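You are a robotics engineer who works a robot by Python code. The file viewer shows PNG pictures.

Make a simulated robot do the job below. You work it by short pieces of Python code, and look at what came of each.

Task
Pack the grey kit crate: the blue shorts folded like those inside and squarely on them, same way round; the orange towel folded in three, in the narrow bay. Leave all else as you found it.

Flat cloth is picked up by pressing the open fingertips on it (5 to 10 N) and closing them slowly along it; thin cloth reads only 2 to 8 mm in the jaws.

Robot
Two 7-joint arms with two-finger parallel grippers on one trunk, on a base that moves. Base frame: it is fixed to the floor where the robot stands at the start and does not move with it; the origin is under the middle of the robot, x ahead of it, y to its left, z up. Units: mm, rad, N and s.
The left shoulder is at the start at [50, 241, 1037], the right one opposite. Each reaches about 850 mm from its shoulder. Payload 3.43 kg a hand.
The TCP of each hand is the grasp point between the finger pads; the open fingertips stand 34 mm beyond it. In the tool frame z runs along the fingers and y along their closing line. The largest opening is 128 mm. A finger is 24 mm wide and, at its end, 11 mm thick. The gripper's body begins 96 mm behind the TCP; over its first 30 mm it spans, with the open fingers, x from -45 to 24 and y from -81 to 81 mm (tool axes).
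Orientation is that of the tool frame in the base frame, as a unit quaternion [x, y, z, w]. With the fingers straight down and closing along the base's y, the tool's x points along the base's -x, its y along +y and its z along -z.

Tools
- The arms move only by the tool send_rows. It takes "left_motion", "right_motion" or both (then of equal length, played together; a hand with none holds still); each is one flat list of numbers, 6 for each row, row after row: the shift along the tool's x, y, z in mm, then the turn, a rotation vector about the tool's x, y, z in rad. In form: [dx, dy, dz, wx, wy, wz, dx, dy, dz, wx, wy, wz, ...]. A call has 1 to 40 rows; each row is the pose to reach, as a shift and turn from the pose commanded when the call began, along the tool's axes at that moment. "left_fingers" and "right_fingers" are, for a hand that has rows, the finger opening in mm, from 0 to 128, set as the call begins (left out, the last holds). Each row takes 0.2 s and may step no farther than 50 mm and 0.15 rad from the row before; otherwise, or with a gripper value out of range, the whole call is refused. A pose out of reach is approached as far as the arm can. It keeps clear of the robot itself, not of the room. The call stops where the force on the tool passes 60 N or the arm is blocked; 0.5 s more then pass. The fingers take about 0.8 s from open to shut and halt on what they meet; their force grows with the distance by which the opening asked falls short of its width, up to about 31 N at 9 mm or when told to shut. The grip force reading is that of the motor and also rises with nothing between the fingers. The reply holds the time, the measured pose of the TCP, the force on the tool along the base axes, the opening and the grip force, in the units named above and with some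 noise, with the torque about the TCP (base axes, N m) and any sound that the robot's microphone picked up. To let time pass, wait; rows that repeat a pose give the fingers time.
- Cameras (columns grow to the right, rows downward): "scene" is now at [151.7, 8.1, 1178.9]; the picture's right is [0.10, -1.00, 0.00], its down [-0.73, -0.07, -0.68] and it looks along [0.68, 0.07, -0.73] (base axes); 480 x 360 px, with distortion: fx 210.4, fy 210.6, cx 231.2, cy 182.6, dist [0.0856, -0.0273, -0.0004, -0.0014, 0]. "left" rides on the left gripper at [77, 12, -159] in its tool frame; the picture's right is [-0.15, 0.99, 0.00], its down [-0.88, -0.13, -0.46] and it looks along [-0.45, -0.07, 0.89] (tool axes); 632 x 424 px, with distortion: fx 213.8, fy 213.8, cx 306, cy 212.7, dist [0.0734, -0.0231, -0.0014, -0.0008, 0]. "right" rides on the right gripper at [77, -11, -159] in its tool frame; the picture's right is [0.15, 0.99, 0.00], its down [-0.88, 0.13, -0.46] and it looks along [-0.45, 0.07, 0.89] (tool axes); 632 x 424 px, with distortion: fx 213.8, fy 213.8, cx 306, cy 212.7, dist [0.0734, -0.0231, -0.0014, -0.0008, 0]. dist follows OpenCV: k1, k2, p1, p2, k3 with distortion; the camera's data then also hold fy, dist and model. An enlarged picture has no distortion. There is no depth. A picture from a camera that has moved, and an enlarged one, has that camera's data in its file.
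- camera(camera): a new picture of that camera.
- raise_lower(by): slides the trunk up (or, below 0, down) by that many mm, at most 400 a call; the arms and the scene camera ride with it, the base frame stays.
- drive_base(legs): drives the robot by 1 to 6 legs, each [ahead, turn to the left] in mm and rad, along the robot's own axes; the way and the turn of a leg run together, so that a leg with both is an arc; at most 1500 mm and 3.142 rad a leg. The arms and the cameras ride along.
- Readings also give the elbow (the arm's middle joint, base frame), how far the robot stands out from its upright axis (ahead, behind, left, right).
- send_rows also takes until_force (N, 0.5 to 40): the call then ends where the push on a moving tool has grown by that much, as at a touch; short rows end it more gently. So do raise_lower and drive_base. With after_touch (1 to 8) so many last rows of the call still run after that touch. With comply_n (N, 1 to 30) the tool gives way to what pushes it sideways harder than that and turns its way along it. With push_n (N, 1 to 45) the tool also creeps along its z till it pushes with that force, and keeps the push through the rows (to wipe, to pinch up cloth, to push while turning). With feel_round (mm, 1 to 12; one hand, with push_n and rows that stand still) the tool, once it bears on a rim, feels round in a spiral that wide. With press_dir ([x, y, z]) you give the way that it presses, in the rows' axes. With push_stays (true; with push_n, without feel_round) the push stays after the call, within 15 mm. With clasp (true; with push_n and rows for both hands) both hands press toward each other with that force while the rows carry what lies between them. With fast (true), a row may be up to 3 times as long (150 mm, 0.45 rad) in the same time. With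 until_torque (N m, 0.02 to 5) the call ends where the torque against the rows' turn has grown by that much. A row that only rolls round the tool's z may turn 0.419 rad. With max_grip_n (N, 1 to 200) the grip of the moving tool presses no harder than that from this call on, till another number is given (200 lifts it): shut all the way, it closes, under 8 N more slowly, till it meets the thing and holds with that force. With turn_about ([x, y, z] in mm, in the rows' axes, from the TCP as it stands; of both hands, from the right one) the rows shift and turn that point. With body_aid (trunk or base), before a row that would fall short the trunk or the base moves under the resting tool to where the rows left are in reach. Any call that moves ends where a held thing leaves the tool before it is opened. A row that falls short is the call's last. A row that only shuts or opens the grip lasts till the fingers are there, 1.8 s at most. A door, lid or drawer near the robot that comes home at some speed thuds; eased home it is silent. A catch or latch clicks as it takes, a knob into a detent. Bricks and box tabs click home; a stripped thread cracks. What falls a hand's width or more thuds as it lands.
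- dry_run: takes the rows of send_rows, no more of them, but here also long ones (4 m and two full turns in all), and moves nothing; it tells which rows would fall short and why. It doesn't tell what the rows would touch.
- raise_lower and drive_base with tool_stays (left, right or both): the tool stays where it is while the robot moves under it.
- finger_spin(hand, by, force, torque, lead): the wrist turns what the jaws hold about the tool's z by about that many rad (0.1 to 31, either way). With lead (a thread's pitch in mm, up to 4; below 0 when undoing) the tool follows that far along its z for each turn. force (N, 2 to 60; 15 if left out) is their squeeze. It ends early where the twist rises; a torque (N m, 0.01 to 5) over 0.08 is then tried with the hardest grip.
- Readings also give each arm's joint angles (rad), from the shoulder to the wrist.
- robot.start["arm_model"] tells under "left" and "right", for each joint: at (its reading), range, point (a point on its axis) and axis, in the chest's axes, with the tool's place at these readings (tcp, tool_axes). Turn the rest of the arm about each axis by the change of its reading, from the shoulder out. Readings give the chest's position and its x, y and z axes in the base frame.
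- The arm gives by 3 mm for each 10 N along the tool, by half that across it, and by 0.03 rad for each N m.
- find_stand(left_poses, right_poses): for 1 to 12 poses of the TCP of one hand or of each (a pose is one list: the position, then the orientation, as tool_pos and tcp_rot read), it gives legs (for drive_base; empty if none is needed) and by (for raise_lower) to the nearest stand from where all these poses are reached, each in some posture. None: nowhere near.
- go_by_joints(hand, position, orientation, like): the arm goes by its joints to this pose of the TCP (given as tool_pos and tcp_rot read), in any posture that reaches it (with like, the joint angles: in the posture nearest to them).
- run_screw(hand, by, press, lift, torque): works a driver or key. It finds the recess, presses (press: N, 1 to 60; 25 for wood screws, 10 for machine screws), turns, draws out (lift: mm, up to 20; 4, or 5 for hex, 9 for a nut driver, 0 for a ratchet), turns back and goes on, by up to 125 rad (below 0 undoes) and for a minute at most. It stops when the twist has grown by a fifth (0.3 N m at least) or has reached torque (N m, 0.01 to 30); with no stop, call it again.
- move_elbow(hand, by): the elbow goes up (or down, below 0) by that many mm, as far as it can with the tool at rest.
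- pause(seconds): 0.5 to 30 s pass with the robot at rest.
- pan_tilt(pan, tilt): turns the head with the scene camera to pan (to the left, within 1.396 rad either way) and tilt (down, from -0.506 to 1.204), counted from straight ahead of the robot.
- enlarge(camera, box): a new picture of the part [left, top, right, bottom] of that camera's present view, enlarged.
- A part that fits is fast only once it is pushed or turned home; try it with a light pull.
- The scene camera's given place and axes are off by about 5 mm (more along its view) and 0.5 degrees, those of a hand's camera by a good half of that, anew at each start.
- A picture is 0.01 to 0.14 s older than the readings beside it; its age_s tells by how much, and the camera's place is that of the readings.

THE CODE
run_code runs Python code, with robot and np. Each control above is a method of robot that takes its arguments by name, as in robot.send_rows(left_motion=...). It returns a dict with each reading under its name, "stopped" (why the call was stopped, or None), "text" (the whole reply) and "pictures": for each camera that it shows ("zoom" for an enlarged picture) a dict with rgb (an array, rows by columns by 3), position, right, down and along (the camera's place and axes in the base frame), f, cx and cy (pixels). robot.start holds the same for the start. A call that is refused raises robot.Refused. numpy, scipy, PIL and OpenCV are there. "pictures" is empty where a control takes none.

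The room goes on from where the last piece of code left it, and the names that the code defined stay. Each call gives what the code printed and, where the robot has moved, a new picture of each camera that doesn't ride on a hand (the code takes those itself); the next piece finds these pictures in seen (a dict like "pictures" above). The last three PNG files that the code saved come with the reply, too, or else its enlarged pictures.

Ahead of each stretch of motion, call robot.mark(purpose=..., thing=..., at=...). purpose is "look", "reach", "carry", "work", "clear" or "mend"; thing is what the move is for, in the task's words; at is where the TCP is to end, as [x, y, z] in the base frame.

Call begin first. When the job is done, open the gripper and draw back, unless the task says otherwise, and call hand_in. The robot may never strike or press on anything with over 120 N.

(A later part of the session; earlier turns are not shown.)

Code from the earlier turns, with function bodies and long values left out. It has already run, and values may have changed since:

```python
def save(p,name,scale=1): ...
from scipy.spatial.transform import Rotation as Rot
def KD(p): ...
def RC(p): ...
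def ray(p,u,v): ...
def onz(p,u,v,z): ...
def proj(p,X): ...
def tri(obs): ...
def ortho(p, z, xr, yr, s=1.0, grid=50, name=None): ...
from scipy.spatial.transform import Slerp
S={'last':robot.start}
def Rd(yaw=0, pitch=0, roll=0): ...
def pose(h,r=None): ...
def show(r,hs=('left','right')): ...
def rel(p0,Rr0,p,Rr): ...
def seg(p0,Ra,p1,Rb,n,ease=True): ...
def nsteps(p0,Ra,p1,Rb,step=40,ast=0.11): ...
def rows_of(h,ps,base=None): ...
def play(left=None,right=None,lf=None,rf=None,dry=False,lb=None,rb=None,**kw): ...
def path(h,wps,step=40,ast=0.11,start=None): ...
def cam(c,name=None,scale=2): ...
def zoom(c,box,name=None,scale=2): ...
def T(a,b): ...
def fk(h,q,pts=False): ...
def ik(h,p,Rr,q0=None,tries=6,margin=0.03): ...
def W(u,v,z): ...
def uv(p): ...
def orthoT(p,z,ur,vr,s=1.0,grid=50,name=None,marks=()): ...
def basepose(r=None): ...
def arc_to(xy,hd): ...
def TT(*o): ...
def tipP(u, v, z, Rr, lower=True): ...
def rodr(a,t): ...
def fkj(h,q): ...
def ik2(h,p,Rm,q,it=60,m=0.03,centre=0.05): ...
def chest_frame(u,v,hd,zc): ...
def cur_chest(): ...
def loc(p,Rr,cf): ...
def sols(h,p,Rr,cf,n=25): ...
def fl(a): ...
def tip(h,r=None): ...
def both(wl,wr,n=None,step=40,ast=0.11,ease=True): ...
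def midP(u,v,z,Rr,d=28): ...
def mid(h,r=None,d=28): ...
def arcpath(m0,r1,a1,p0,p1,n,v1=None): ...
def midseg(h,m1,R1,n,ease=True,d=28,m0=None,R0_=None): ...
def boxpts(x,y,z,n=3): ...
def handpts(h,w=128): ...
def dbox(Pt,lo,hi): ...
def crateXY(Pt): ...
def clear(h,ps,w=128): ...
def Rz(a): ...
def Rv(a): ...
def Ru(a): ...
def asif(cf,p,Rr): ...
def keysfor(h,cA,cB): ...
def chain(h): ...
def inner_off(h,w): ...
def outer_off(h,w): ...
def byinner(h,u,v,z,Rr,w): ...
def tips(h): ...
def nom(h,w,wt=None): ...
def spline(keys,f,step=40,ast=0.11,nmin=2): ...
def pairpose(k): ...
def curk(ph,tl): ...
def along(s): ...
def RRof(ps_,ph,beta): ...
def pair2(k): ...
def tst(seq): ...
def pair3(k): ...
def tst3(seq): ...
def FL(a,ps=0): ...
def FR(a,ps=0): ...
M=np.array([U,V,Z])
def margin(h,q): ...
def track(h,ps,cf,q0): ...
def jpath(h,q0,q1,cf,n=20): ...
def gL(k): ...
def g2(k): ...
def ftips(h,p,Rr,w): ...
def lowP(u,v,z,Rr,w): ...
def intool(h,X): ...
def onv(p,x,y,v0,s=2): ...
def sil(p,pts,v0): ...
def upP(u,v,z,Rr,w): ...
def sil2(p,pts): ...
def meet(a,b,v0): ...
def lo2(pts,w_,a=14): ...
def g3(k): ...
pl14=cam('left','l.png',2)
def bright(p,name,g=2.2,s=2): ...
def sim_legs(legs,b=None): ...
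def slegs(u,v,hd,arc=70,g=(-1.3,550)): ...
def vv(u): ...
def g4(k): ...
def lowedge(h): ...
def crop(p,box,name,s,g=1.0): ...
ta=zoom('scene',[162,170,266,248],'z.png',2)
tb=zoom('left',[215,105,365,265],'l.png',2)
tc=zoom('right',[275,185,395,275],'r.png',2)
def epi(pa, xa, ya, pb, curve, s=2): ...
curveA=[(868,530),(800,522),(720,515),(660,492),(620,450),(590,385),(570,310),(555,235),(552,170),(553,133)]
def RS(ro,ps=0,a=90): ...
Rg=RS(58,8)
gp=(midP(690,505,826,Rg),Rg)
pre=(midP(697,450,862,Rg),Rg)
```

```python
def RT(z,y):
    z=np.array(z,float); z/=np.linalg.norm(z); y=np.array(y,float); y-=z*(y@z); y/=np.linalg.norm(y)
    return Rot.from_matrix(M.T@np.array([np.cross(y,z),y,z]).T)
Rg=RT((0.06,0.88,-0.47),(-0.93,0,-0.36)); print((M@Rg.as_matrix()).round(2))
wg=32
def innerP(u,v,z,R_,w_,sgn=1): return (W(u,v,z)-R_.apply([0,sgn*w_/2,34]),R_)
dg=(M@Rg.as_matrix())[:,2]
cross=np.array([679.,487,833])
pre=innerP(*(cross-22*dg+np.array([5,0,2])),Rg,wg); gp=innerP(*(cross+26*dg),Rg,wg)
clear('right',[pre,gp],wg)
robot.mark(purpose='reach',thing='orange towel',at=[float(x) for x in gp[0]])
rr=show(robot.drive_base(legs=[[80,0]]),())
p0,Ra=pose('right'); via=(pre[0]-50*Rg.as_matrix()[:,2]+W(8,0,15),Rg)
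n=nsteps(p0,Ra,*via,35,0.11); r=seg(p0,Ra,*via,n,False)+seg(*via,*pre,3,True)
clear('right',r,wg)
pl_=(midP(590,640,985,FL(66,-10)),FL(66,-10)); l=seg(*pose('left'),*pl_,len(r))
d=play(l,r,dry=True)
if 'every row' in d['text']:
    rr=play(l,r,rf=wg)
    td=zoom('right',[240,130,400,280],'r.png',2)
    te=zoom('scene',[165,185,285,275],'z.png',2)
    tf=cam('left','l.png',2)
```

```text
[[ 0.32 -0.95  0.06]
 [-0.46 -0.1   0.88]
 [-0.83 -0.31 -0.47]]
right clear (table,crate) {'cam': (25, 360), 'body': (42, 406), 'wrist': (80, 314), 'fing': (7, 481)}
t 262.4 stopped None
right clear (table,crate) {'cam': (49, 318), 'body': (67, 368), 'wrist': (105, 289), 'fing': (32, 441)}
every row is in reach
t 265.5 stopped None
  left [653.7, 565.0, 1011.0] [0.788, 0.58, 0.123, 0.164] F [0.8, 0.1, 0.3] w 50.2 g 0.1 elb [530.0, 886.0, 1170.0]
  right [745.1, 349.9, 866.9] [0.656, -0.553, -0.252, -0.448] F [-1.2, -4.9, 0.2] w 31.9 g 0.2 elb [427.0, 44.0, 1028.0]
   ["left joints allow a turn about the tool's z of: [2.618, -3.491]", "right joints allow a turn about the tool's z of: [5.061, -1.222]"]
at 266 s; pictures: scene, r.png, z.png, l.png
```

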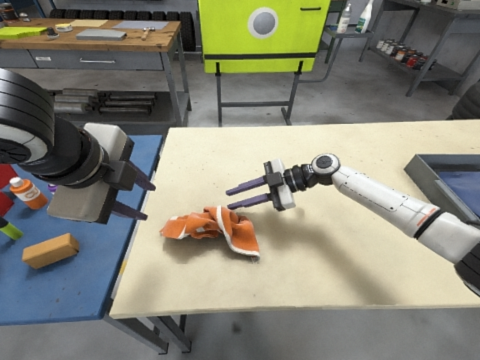

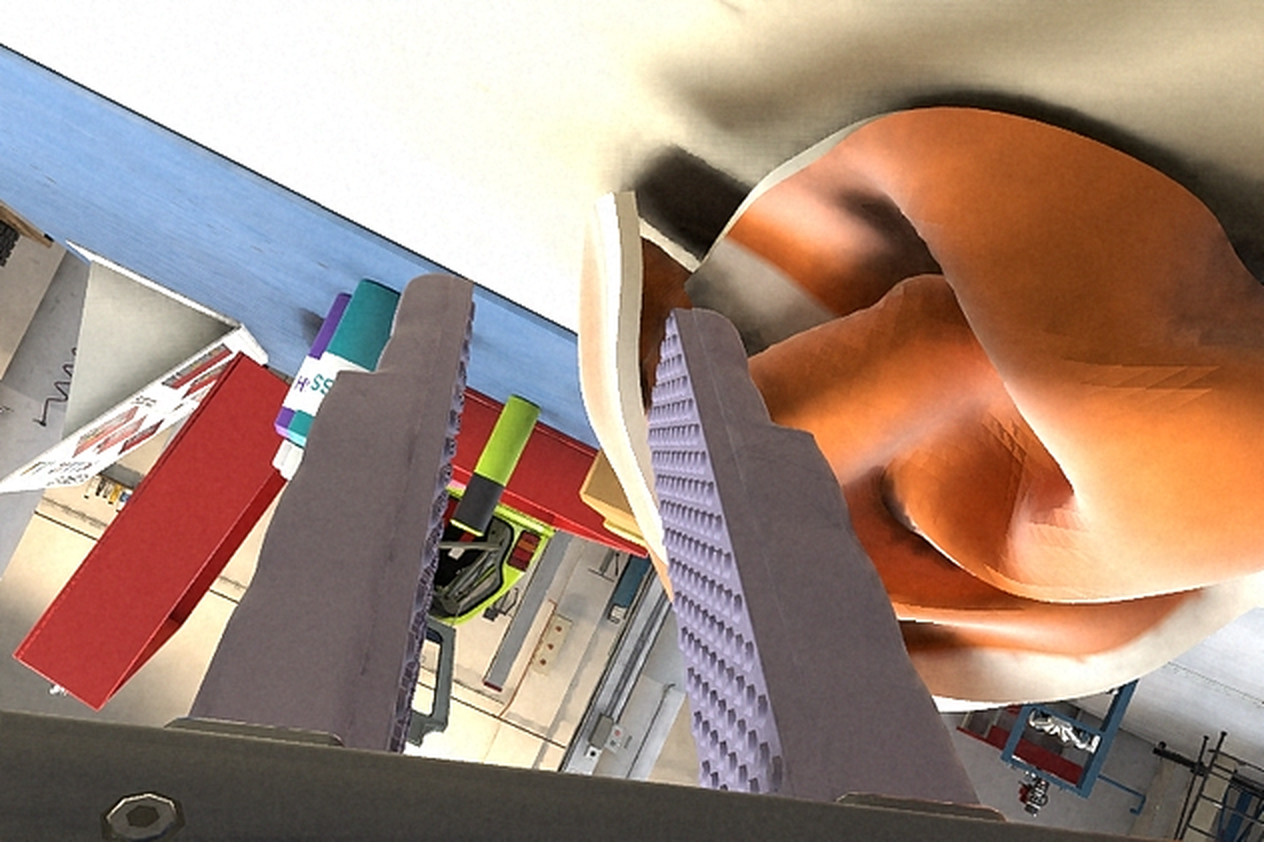

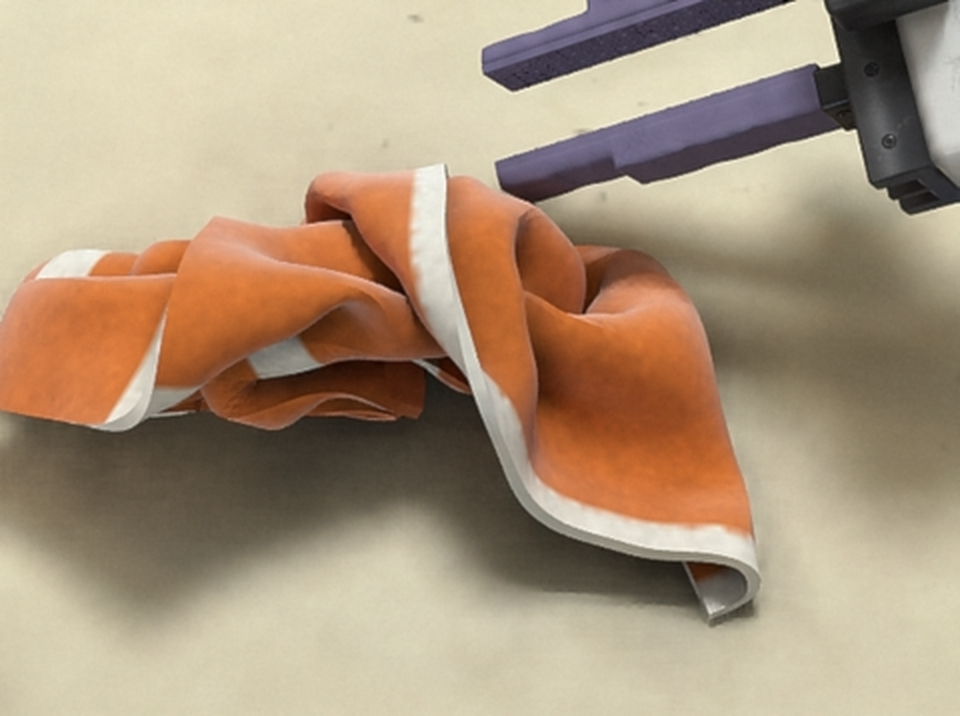

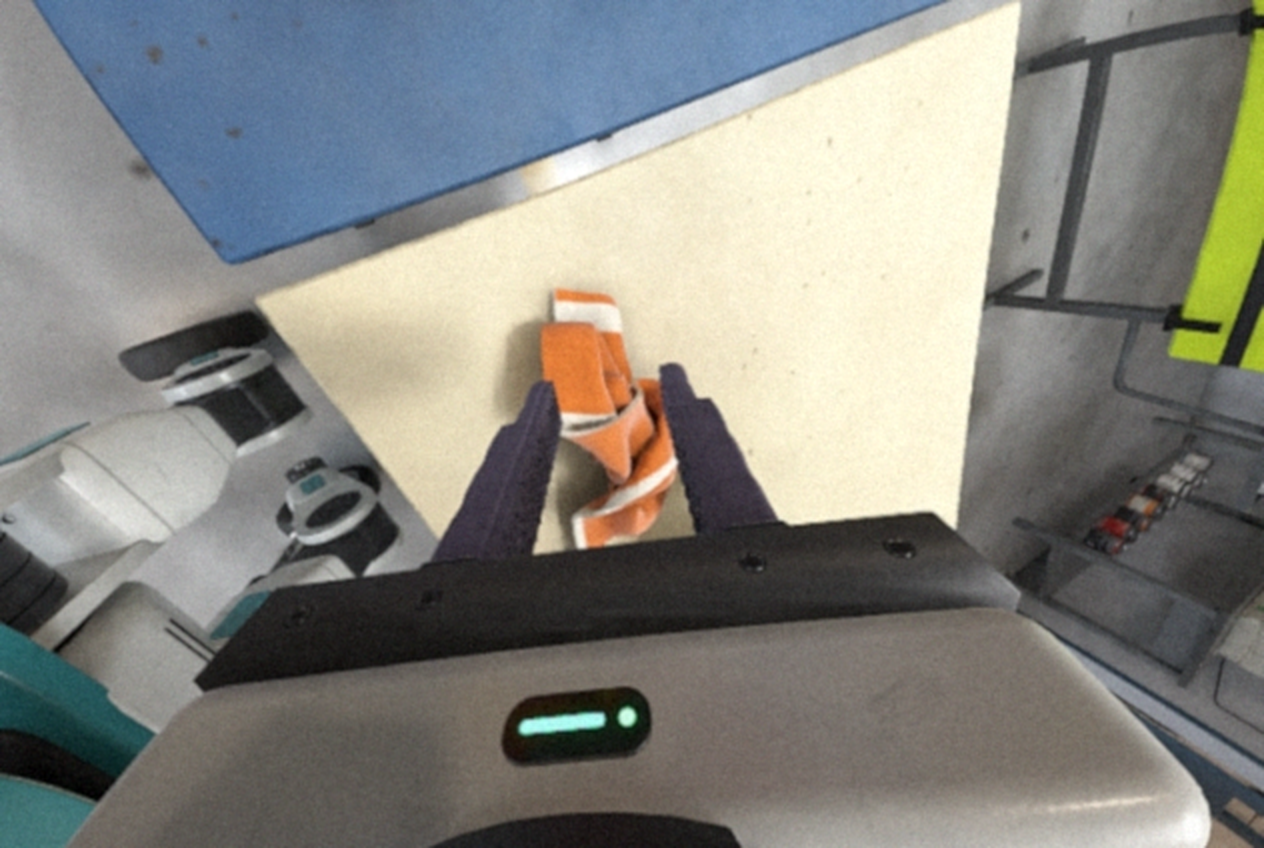

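```python
X,e=TT((td,624,195,2),(tc,205,417,2)); print('corner',X,e,intool('right',X).round(1))
hem=[(205,417),(212,470),(240,535),(300,600),(400,655)]
for x,y in ((630,260),(628,330),(636,400),(650,450)):
    X,e,q=epi(td,x,y,tc,hem); print((x,y),X,round(e,1),q,intool('right',X).round(1))
print('selvedge in',epi(td,695,268,tc,[(205,417),(250,420),(300,420)]))
for x,y in ((690,285),(750,358),(935,277)):
    X,e,q=epi(td,x,y,tc,[(257,540),(257,480),(290,415),(340,355),(405,295),(460,290)]); print('bulge',X,round(e,1),q,intool('right',X).round(1))
# camera offset check: fingertip corners
P0,R_=pose('right')
for pt in ((12,16,34),(-12,16,34),(12,-16,34)):
    print(pt,(np.ravel(proj(td,P0+R_.apply(pt)))[:2]*2).round())
```

```text
corner [695.8 489.8 814.3] [1.0, 1.0] [19.9 11.3 69.2]
(630, 260) [690.4 488.6 825.6] 0.0 (208, 444) [ 9.4 13.  62.5]
(628, 330) [687.  476.7 840. ] 0.0 (207, 432) [ 2.  13.  45.1]
(636, 400) [677.9 488.6 848.9] 0.0 (231, 513) [-13.8  17.6  50.8]
(650, 450) [670.9 490.8 856. ] 0.0 (252, 549) [-23.   21.8  49. ]
selvedge in (array([679.9, 481.1, 823.2]), 0.1, (260, 420))
bulge [677.6 490.5 824. ] 0.0 (267, 461) [ 5.7 25.4 64.2]
bulge [667.7 464.2 837.1] 0.1 (307, 395) [ 3.9 33.5 34.4]
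bulge [650.3 446.9 815.5] 0.1 (423, 293) [24.2 58.4 28.3]
(12, 16, 34) [660. 300.]
(-12, 16, 34) [634. 428.]
(12, -16, 34) [469. 273.]
at 266 s; pictures: none, as the robot has not moved
```

```python
P0,R_=pose('right')
r=[(P0+R_.apply(d),R_) for d in ((0,3,3),(0,5.5,11),(0,5.5,22),(-1,5,34),(-2,4,43),(-2,3.5,47))]
clear('right',r,wg)
rr=play(right=r)
td2=zoom('right',[240,130,400,280],'r.png',2)
te2=zoom('scene',[165,185,285,275],'z.png',2)
```

```text
right clear (table,crate) {'cam': (28, 362), 'body': (46, 408), 'wrist': (84, 316), 'fing': (11, 483)}
t 267.3 stopped None
  right [749.2, 391.5, 844.6] [0.656, -0.553, -0.252, -0.448] F [-1.3, -4.9, -1.1] w 31.9 g 0.1 elb [440.0, 72.0, 1019.0]
   ["right joints allow a turn about the tool's z of: [5.061, -1.222]"]
at 268 s; pictures: scene, r.png, z.png
```

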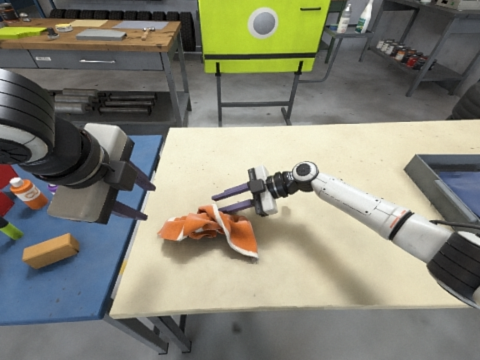

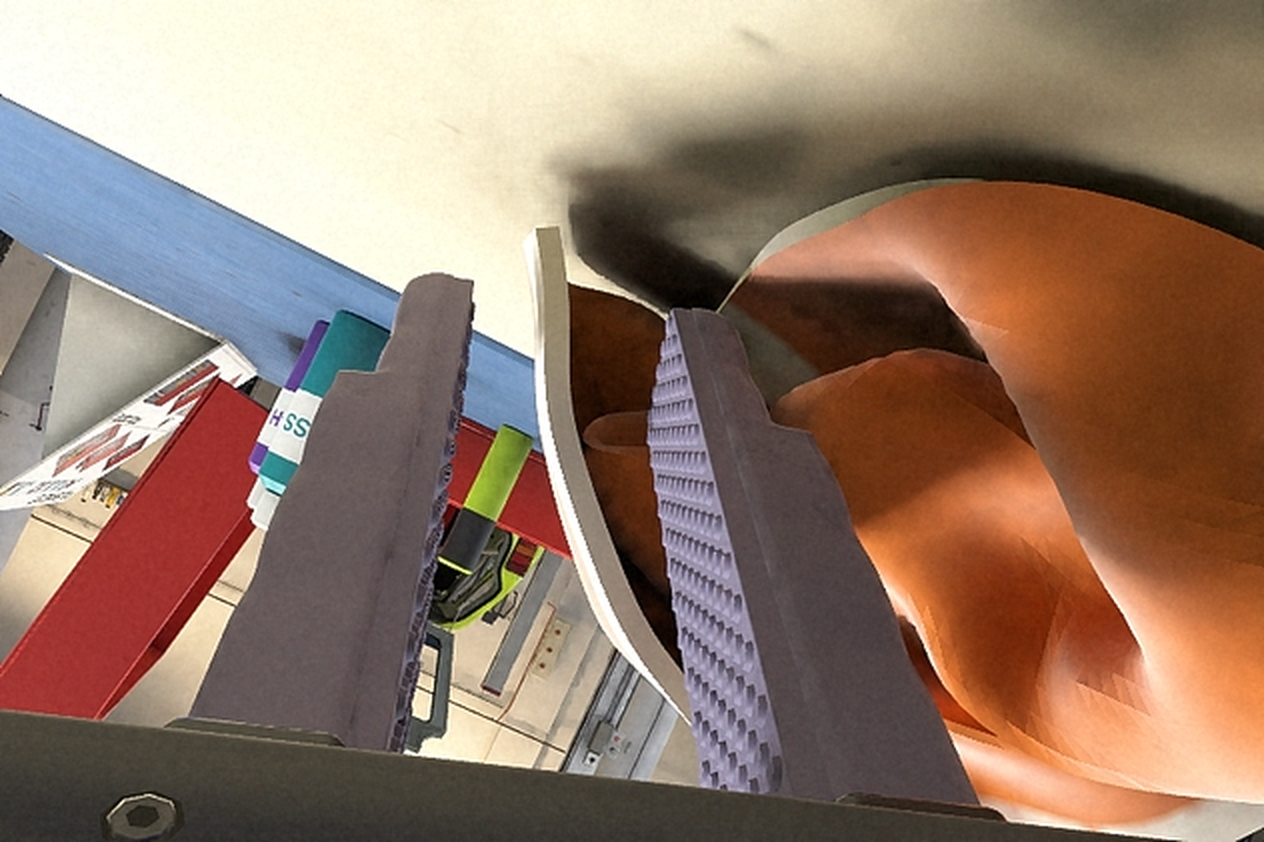

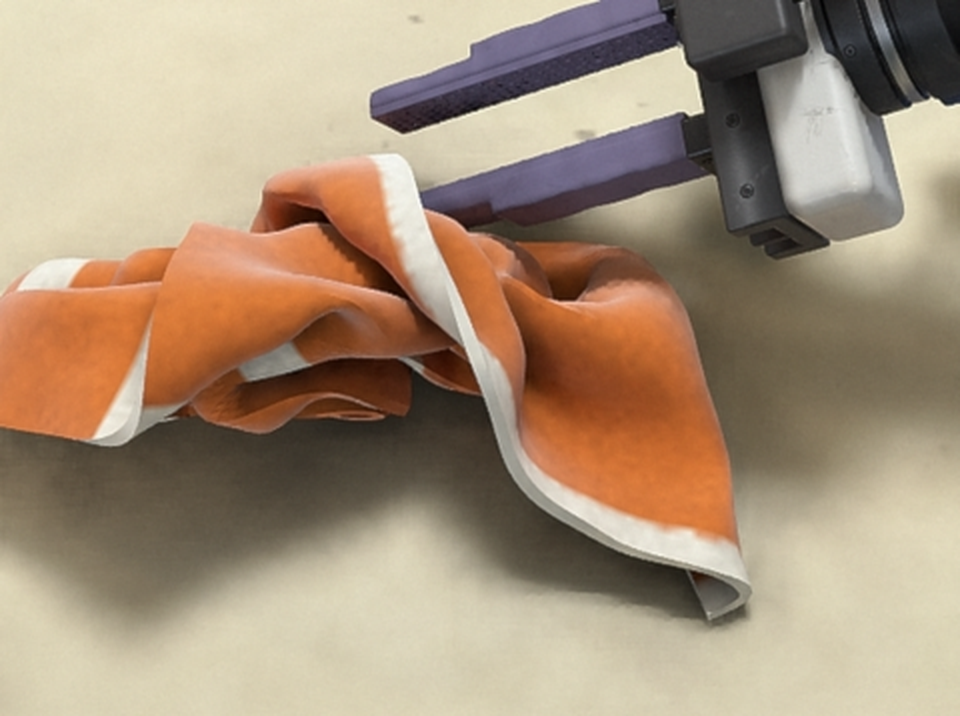

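```python
hem2=[(548,228),(552,320),(560,420),(582,530),(615,620),(690,715)]
for x,y in ((402,158),(415,185),(424,215),(440,260)):
    X,e,q=epi(te2,x,y,td2,hem2); print((x,y),X,round(e,1),q,intool('right',X).round(1))
tf2=zoom('left',[270,140,380,260],'l.png',2)
P0,R_=pose('right')
print((np.ravel(proj(te2,P0+R_.apply((-12,16,34))))[:2]*2).round(),(np.ravel(proj(te2,P0+R_.apply((-12,-16,34))))[:2]*2).round(),(np.ravel(proj(te2,P0+R_.apply((12,-16,34))))[:2]*2).round())
for zt in (0,10,20,30):
    o=np.array(td2['position']); d=ray(td2,548/2,228/2); d=d[1] if isinstance(d,tuple) else d
    ot=R_.inv().apply(o-P0); dt=R_.inv().apply(d); Xt=ot+dt*(zt-ot[2])/dt[2]; print('corner if at',Xt.round(1),uv(P0+R_.apply(Xt)))
```

```text
(402, 158) [695.4 510.2 831.9] 0.0 (556, 374) [-2.9  0.6 31.6]
(415, 185) [651.  502.5 874. ] 0.4 (690, 715) [-48.4  30.3   2.5]
(424, 215) [647.  500.9 870.9] 5.7 (690, 715) [-46.3  35.2   2.3]
(440, 260) [641.1 497.8 866.5] 13.6 (690, 715) [-43.2  42.5   1.3]
[388. 193.] [379. 112.] [412. 129.]
corner if at [31.1 -5.6  0. ] [710.3 467.3 820.7]
corner if at [28.2 -5.2 10. ] [709.6 477.4 818.2]
corner if at [25.4 -4.9 20. ] [708.9 487.5 815.7]
corner if at [22.5 -4.5 30. ] [708.2 497.5 813.3]
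at 268 s; pictures: l.png
```

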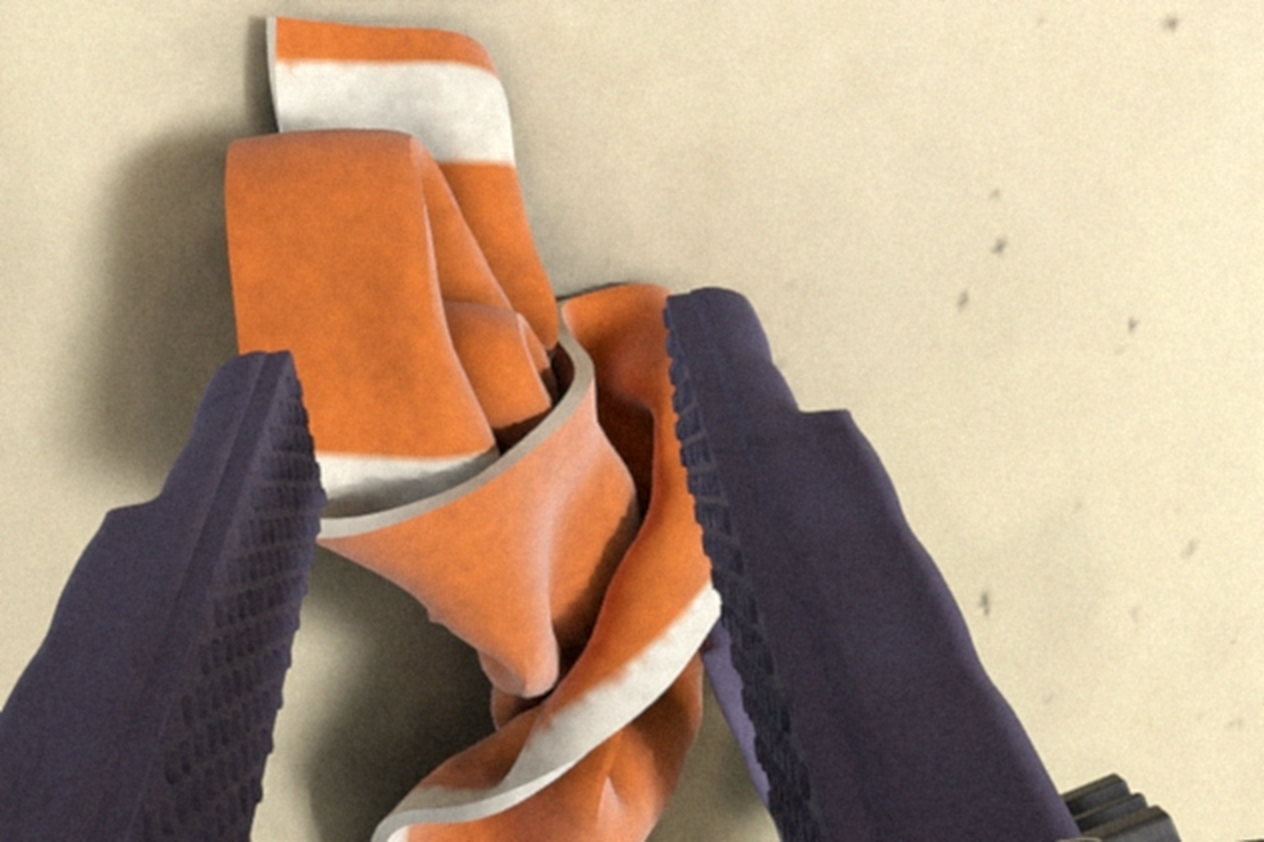

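```python
P0,R_=pose('right')
r=[(P0+R_.apply(d),R_) for d in ((-1,-6,1),(-3,-9,9),(-5,-9,17))]
clear('right',r,wg)
rr=play(right=r)
td3=zoom('right',[240,130,400,280],'r.png',2)
te3=zoom('scene',[165,185,285,275],'z.png',2)
P0,R_=pose('right')
print([(np.ravel(proj(te3,P0+R_.apply(q)))[:2]*2).round() for q in ((-12,16,34),(12,16,34),(-12,-16,34))])
```

```text
right clear (table,crate) {'cam': (27, 404), 'body': (44, 449), 'wrist': (82, 351), 'fing': (9, 524)}
t 268.7 stopped None
  right [759.5, 408.6, 843.5] [0.655, -0.554, -0.252, -0.448] F [-1.9, -5.0, -1.9] w 31.9 g 0.0 elb [450.0, 90.0, 1019.0]
   ["right joints allow a turn about the tool's z of: [5.061, -1.222]"]
[array([339., 178.]), array([374., 193.]), array([332.,  98.])]
at 269 s; pictures: scene, r.png, z.png
```

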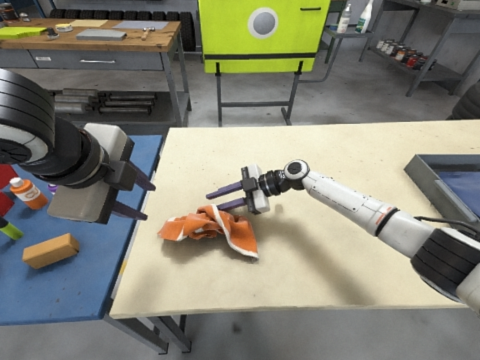

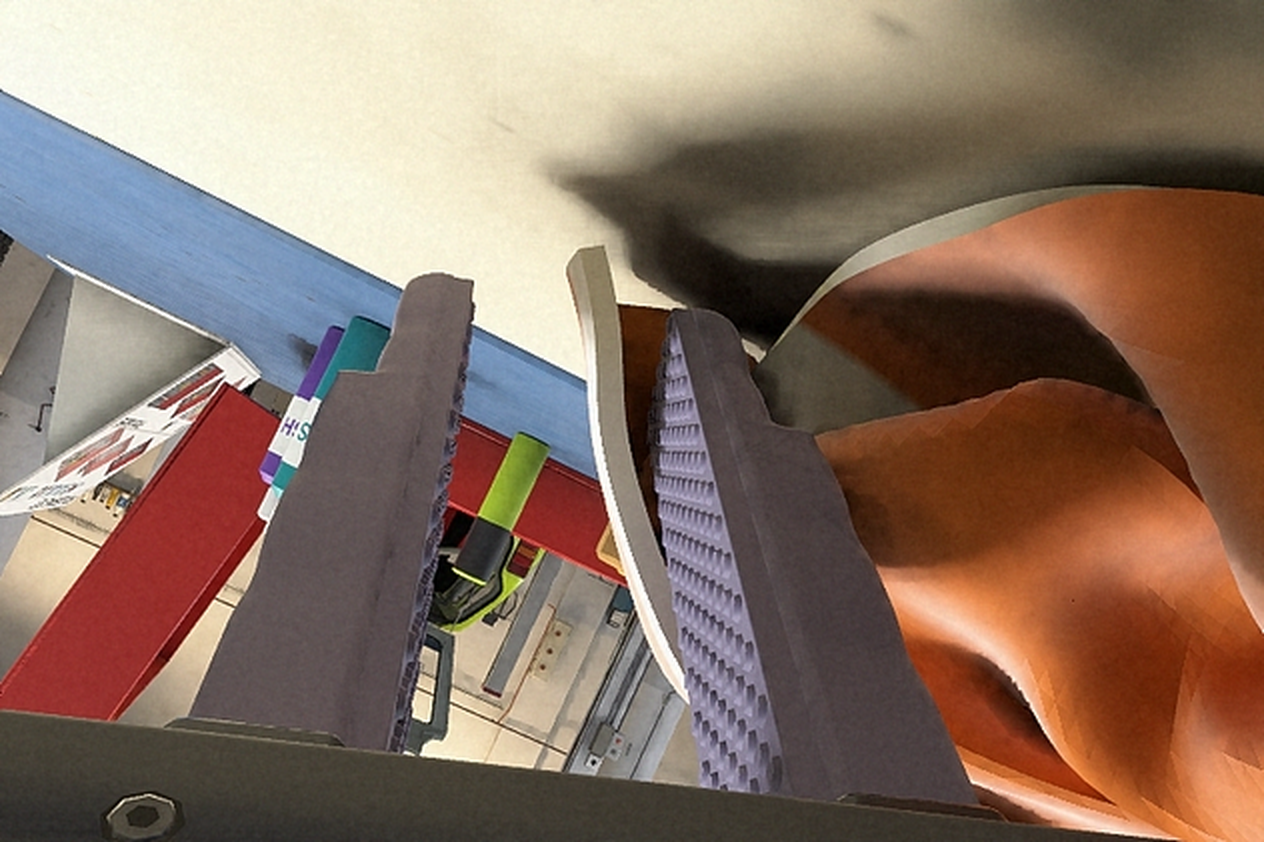

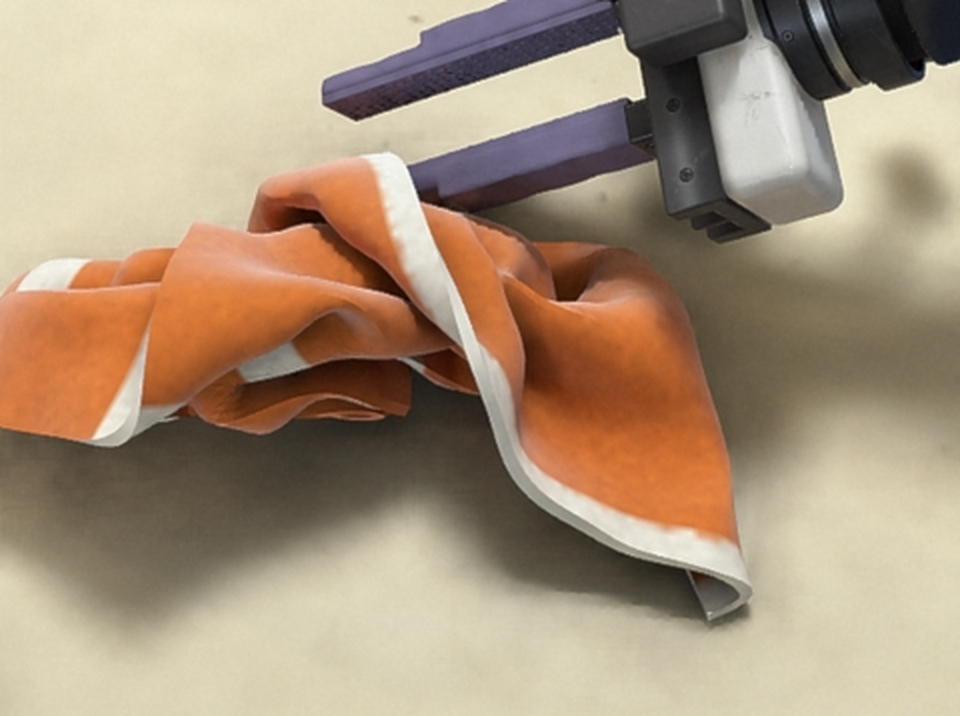

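```python
P0,R_=pose('right')
r=[(P0+R_.apply(d),R_) for d in ((-2,0,6),)]
rr=play(right=r)
P0,R_=pose('right')
r=[(P0+R_.apply(d),R_) for d in ((0,3,0),(0,4,0),(0,4,0))]
rr=play(right=r,rf=0)
td4=zoom('right',[240,130,400,280],'r.png',2)
te4=zoom('scene',[165,185,285,275],'z.png',2)
print(mid('right'))
```

```text
t 269.2 stopped None
  right [759.4, 415.1, 842.5] [0.655, -0.554, -0.252, -0.448] F [-1.8, -5.6, -2.1] w 31.9 g 0.1 elb [451.0, 93.0, 1018.0]
   ["right joints allow a turn about the tool's z of: [5.061, -1.222]"]
t 270.0 stopped None
  right [755.7, 414.5, 841.6] [0.655, -0.554, -0.252, -0.448] F [-2.0, -4.6, -1.6] w 2.9 g 31.9 elb [448.0, 90.0, 1016.0]
   ["right joints allow a turn about the tool's z of: [5.061, -1.222]"]
[700.3 529.4 828.4]
at 270 s; pictures: scene, r.png, z.png
```

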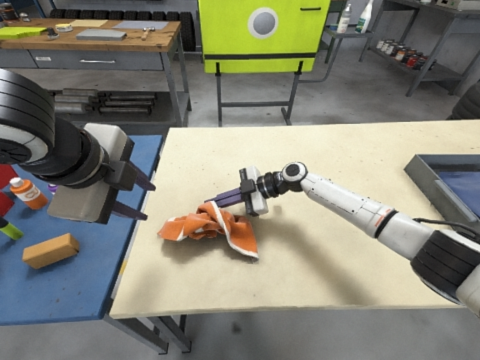

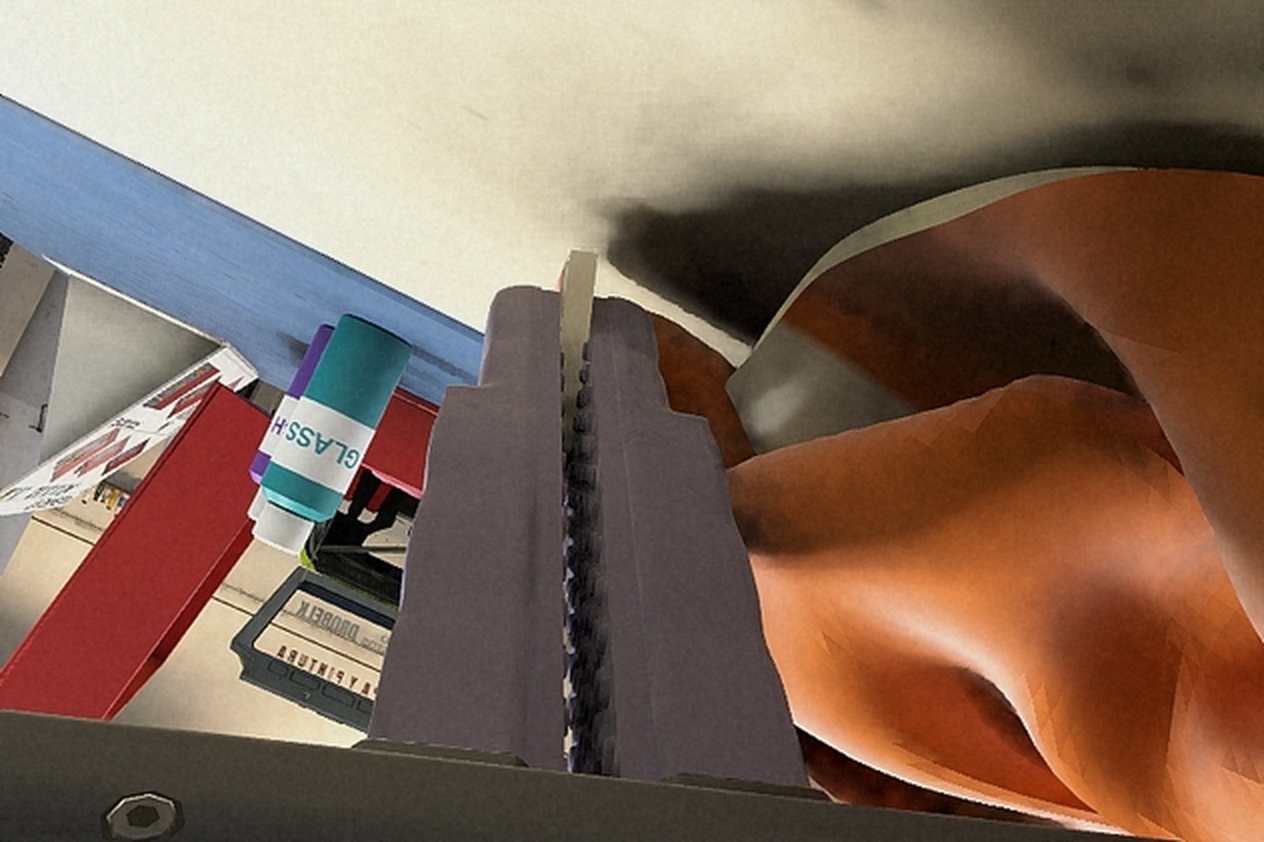

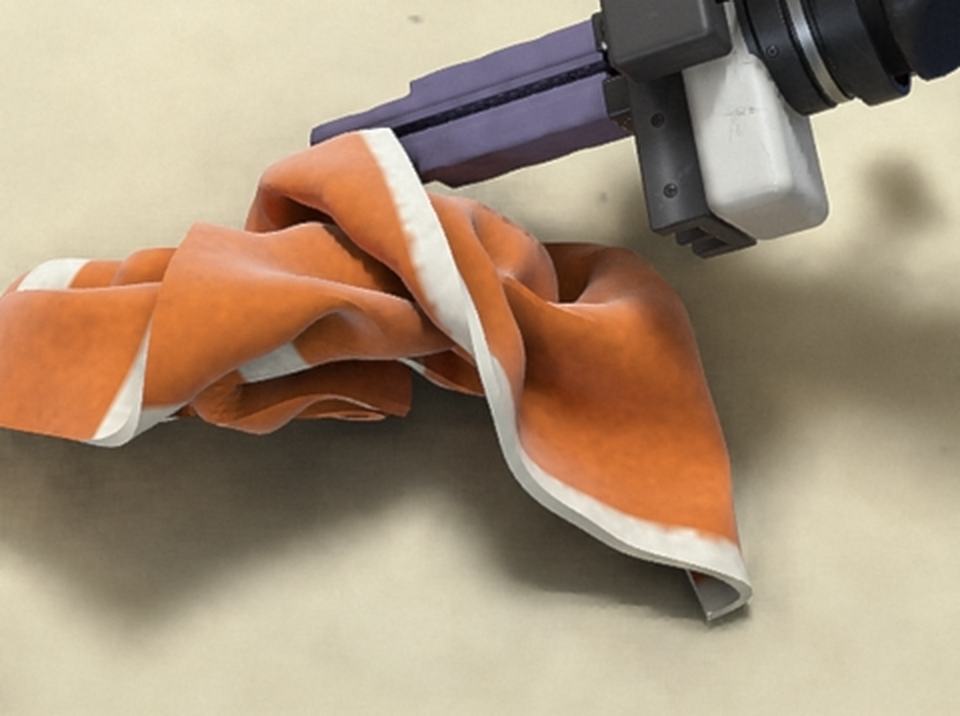

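```python
P0,R_=pose('right'); m=mid('right')
R1=RS(25,3,92); R2=RS(0,0,75); R3=RS(-20,0,62)
sl=Slerp([0,1,2,3],Rot.concatenate([R_,R1,R2,R3]))
def g5(k):
    Rr=sl(np.clip(k[3],0,3)); return [(midP(k[0],k[1],k[2],Rr),Rr)]
r=spline([(*m,0),(700,520,880,0.35),(680,480,980,1.1),(645,420,1110,2.1),(610,380,1240,3)],g5,step=28,ast=0.1)[0]
print(len(r)); clear('right',r,3)
pl_=(midP(590,660,1000,FL(66,-10)),FL(66,-10))
d=play(right=r,dry=True)
if 'every row' in d['text']:
    robot.mark(purpose='work',thing='orange towel',at=[float(x) for x in r[-1][0]])
    rr=play(right=r)
    print(rr['right_joint angles'])
    tg=cam('scene','s.png',2); th_=cam('left','l.png',2); ti=cam('right','r.png',2)
```

```text
20
right clear (table,crate) {'cam': (42, 425), 'body': (58, 473), 'wrist': (98, 380), 'fing': (22, 549)}
every row is in reach
t 274.7 stopped None
  right [639.0, 312.3, 1263.3] [-0.663, 0.69, -0.289, 0.033] F [-1.3, -0.5, 0.7] w 2.9 g 31.4 elb [404.1, 129.0, 1423.0]
   ["right joints allow a turn about the tool's z of: [3.665, -2.443]"]
[2.459, 0.234, -1.731, 1.576, 1.85, -1.78, -0.466]
at 276 s; pictures: scene, s.png, l.png, r.png
```

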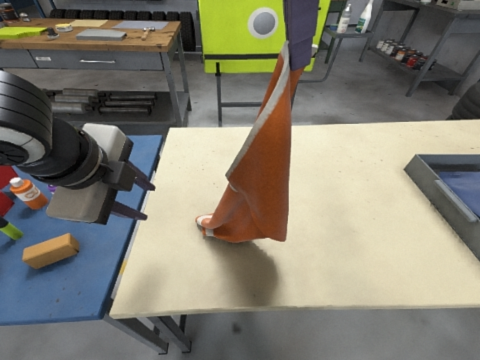

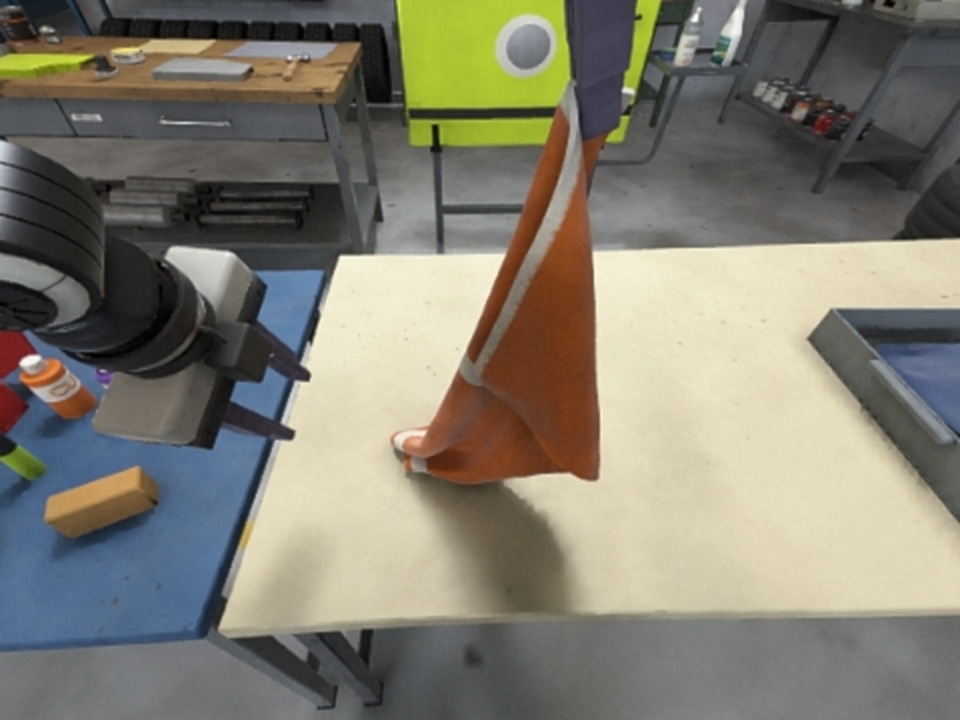

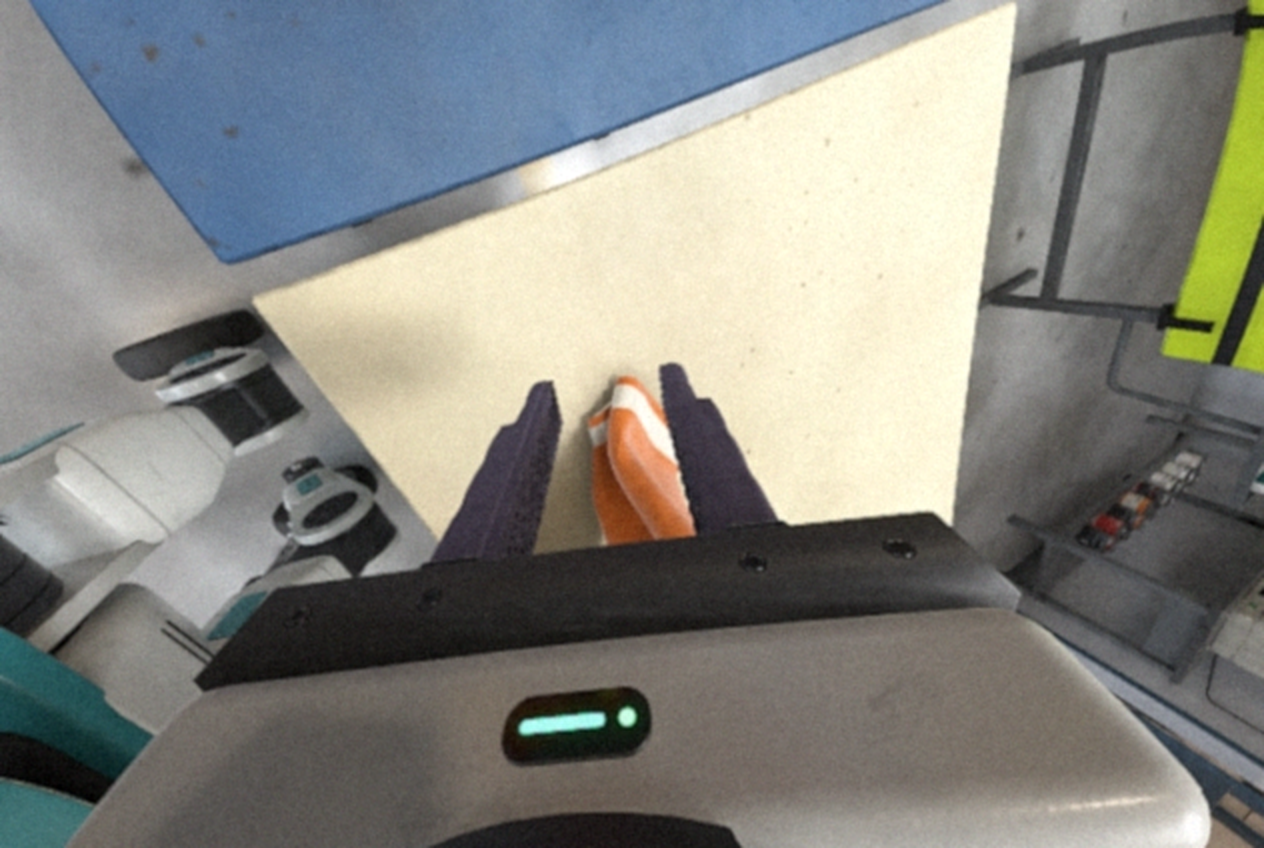

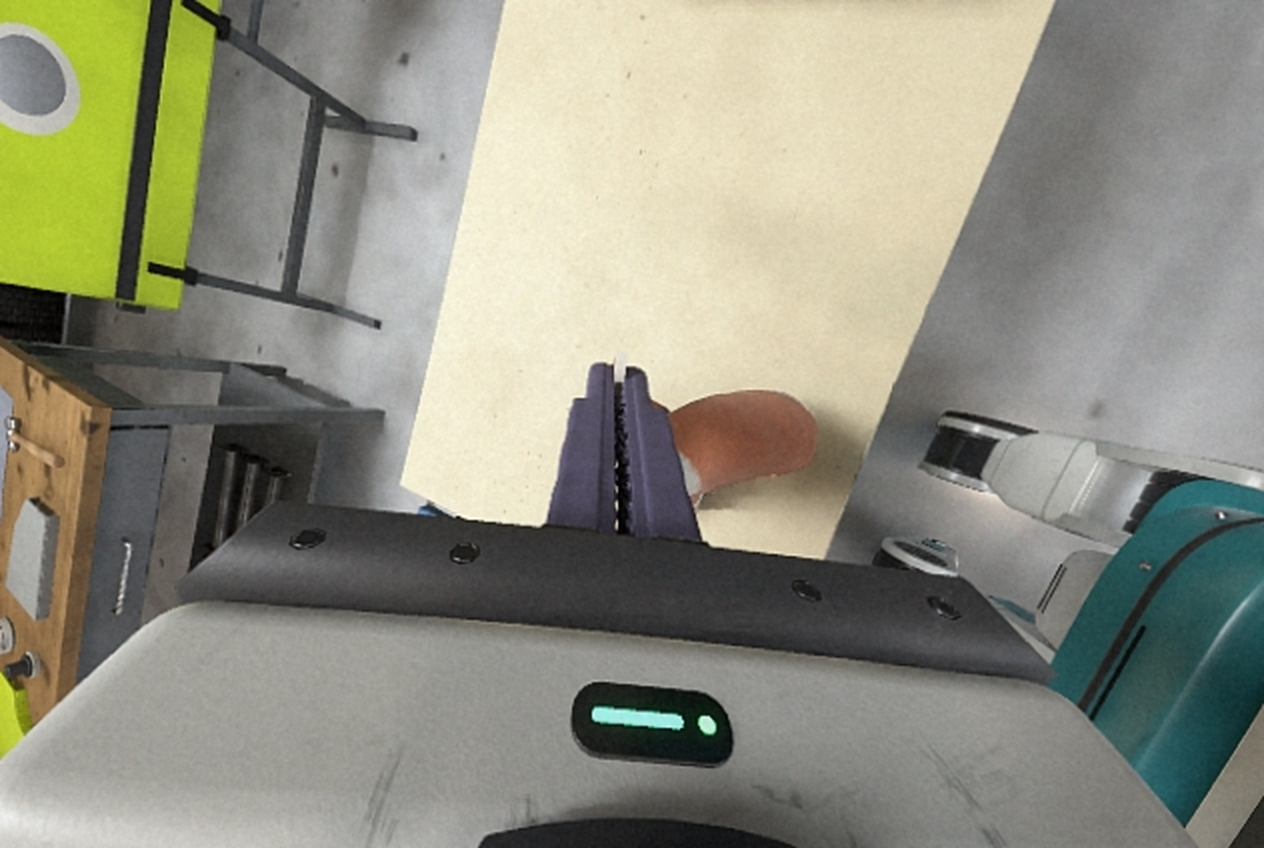

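```python
tg=zoom('scene',[180,30,330,255]); bright(tg,'z.png',1.3)
tg2=zoom('scene',[195,150,305,250]); bright(tg2,'s.png',1.4)
ti=zoom('right',[320,180,420,265]); bright(ti,'r.png',1.3)
print(uv(np.array(tg['position'])),mid('right'))
```

```text
[ 300.5  474.1 1331. ] [ 608.6  380.5 1240. ]
at 279 s; pictures: z.png, s.png, r.png
```

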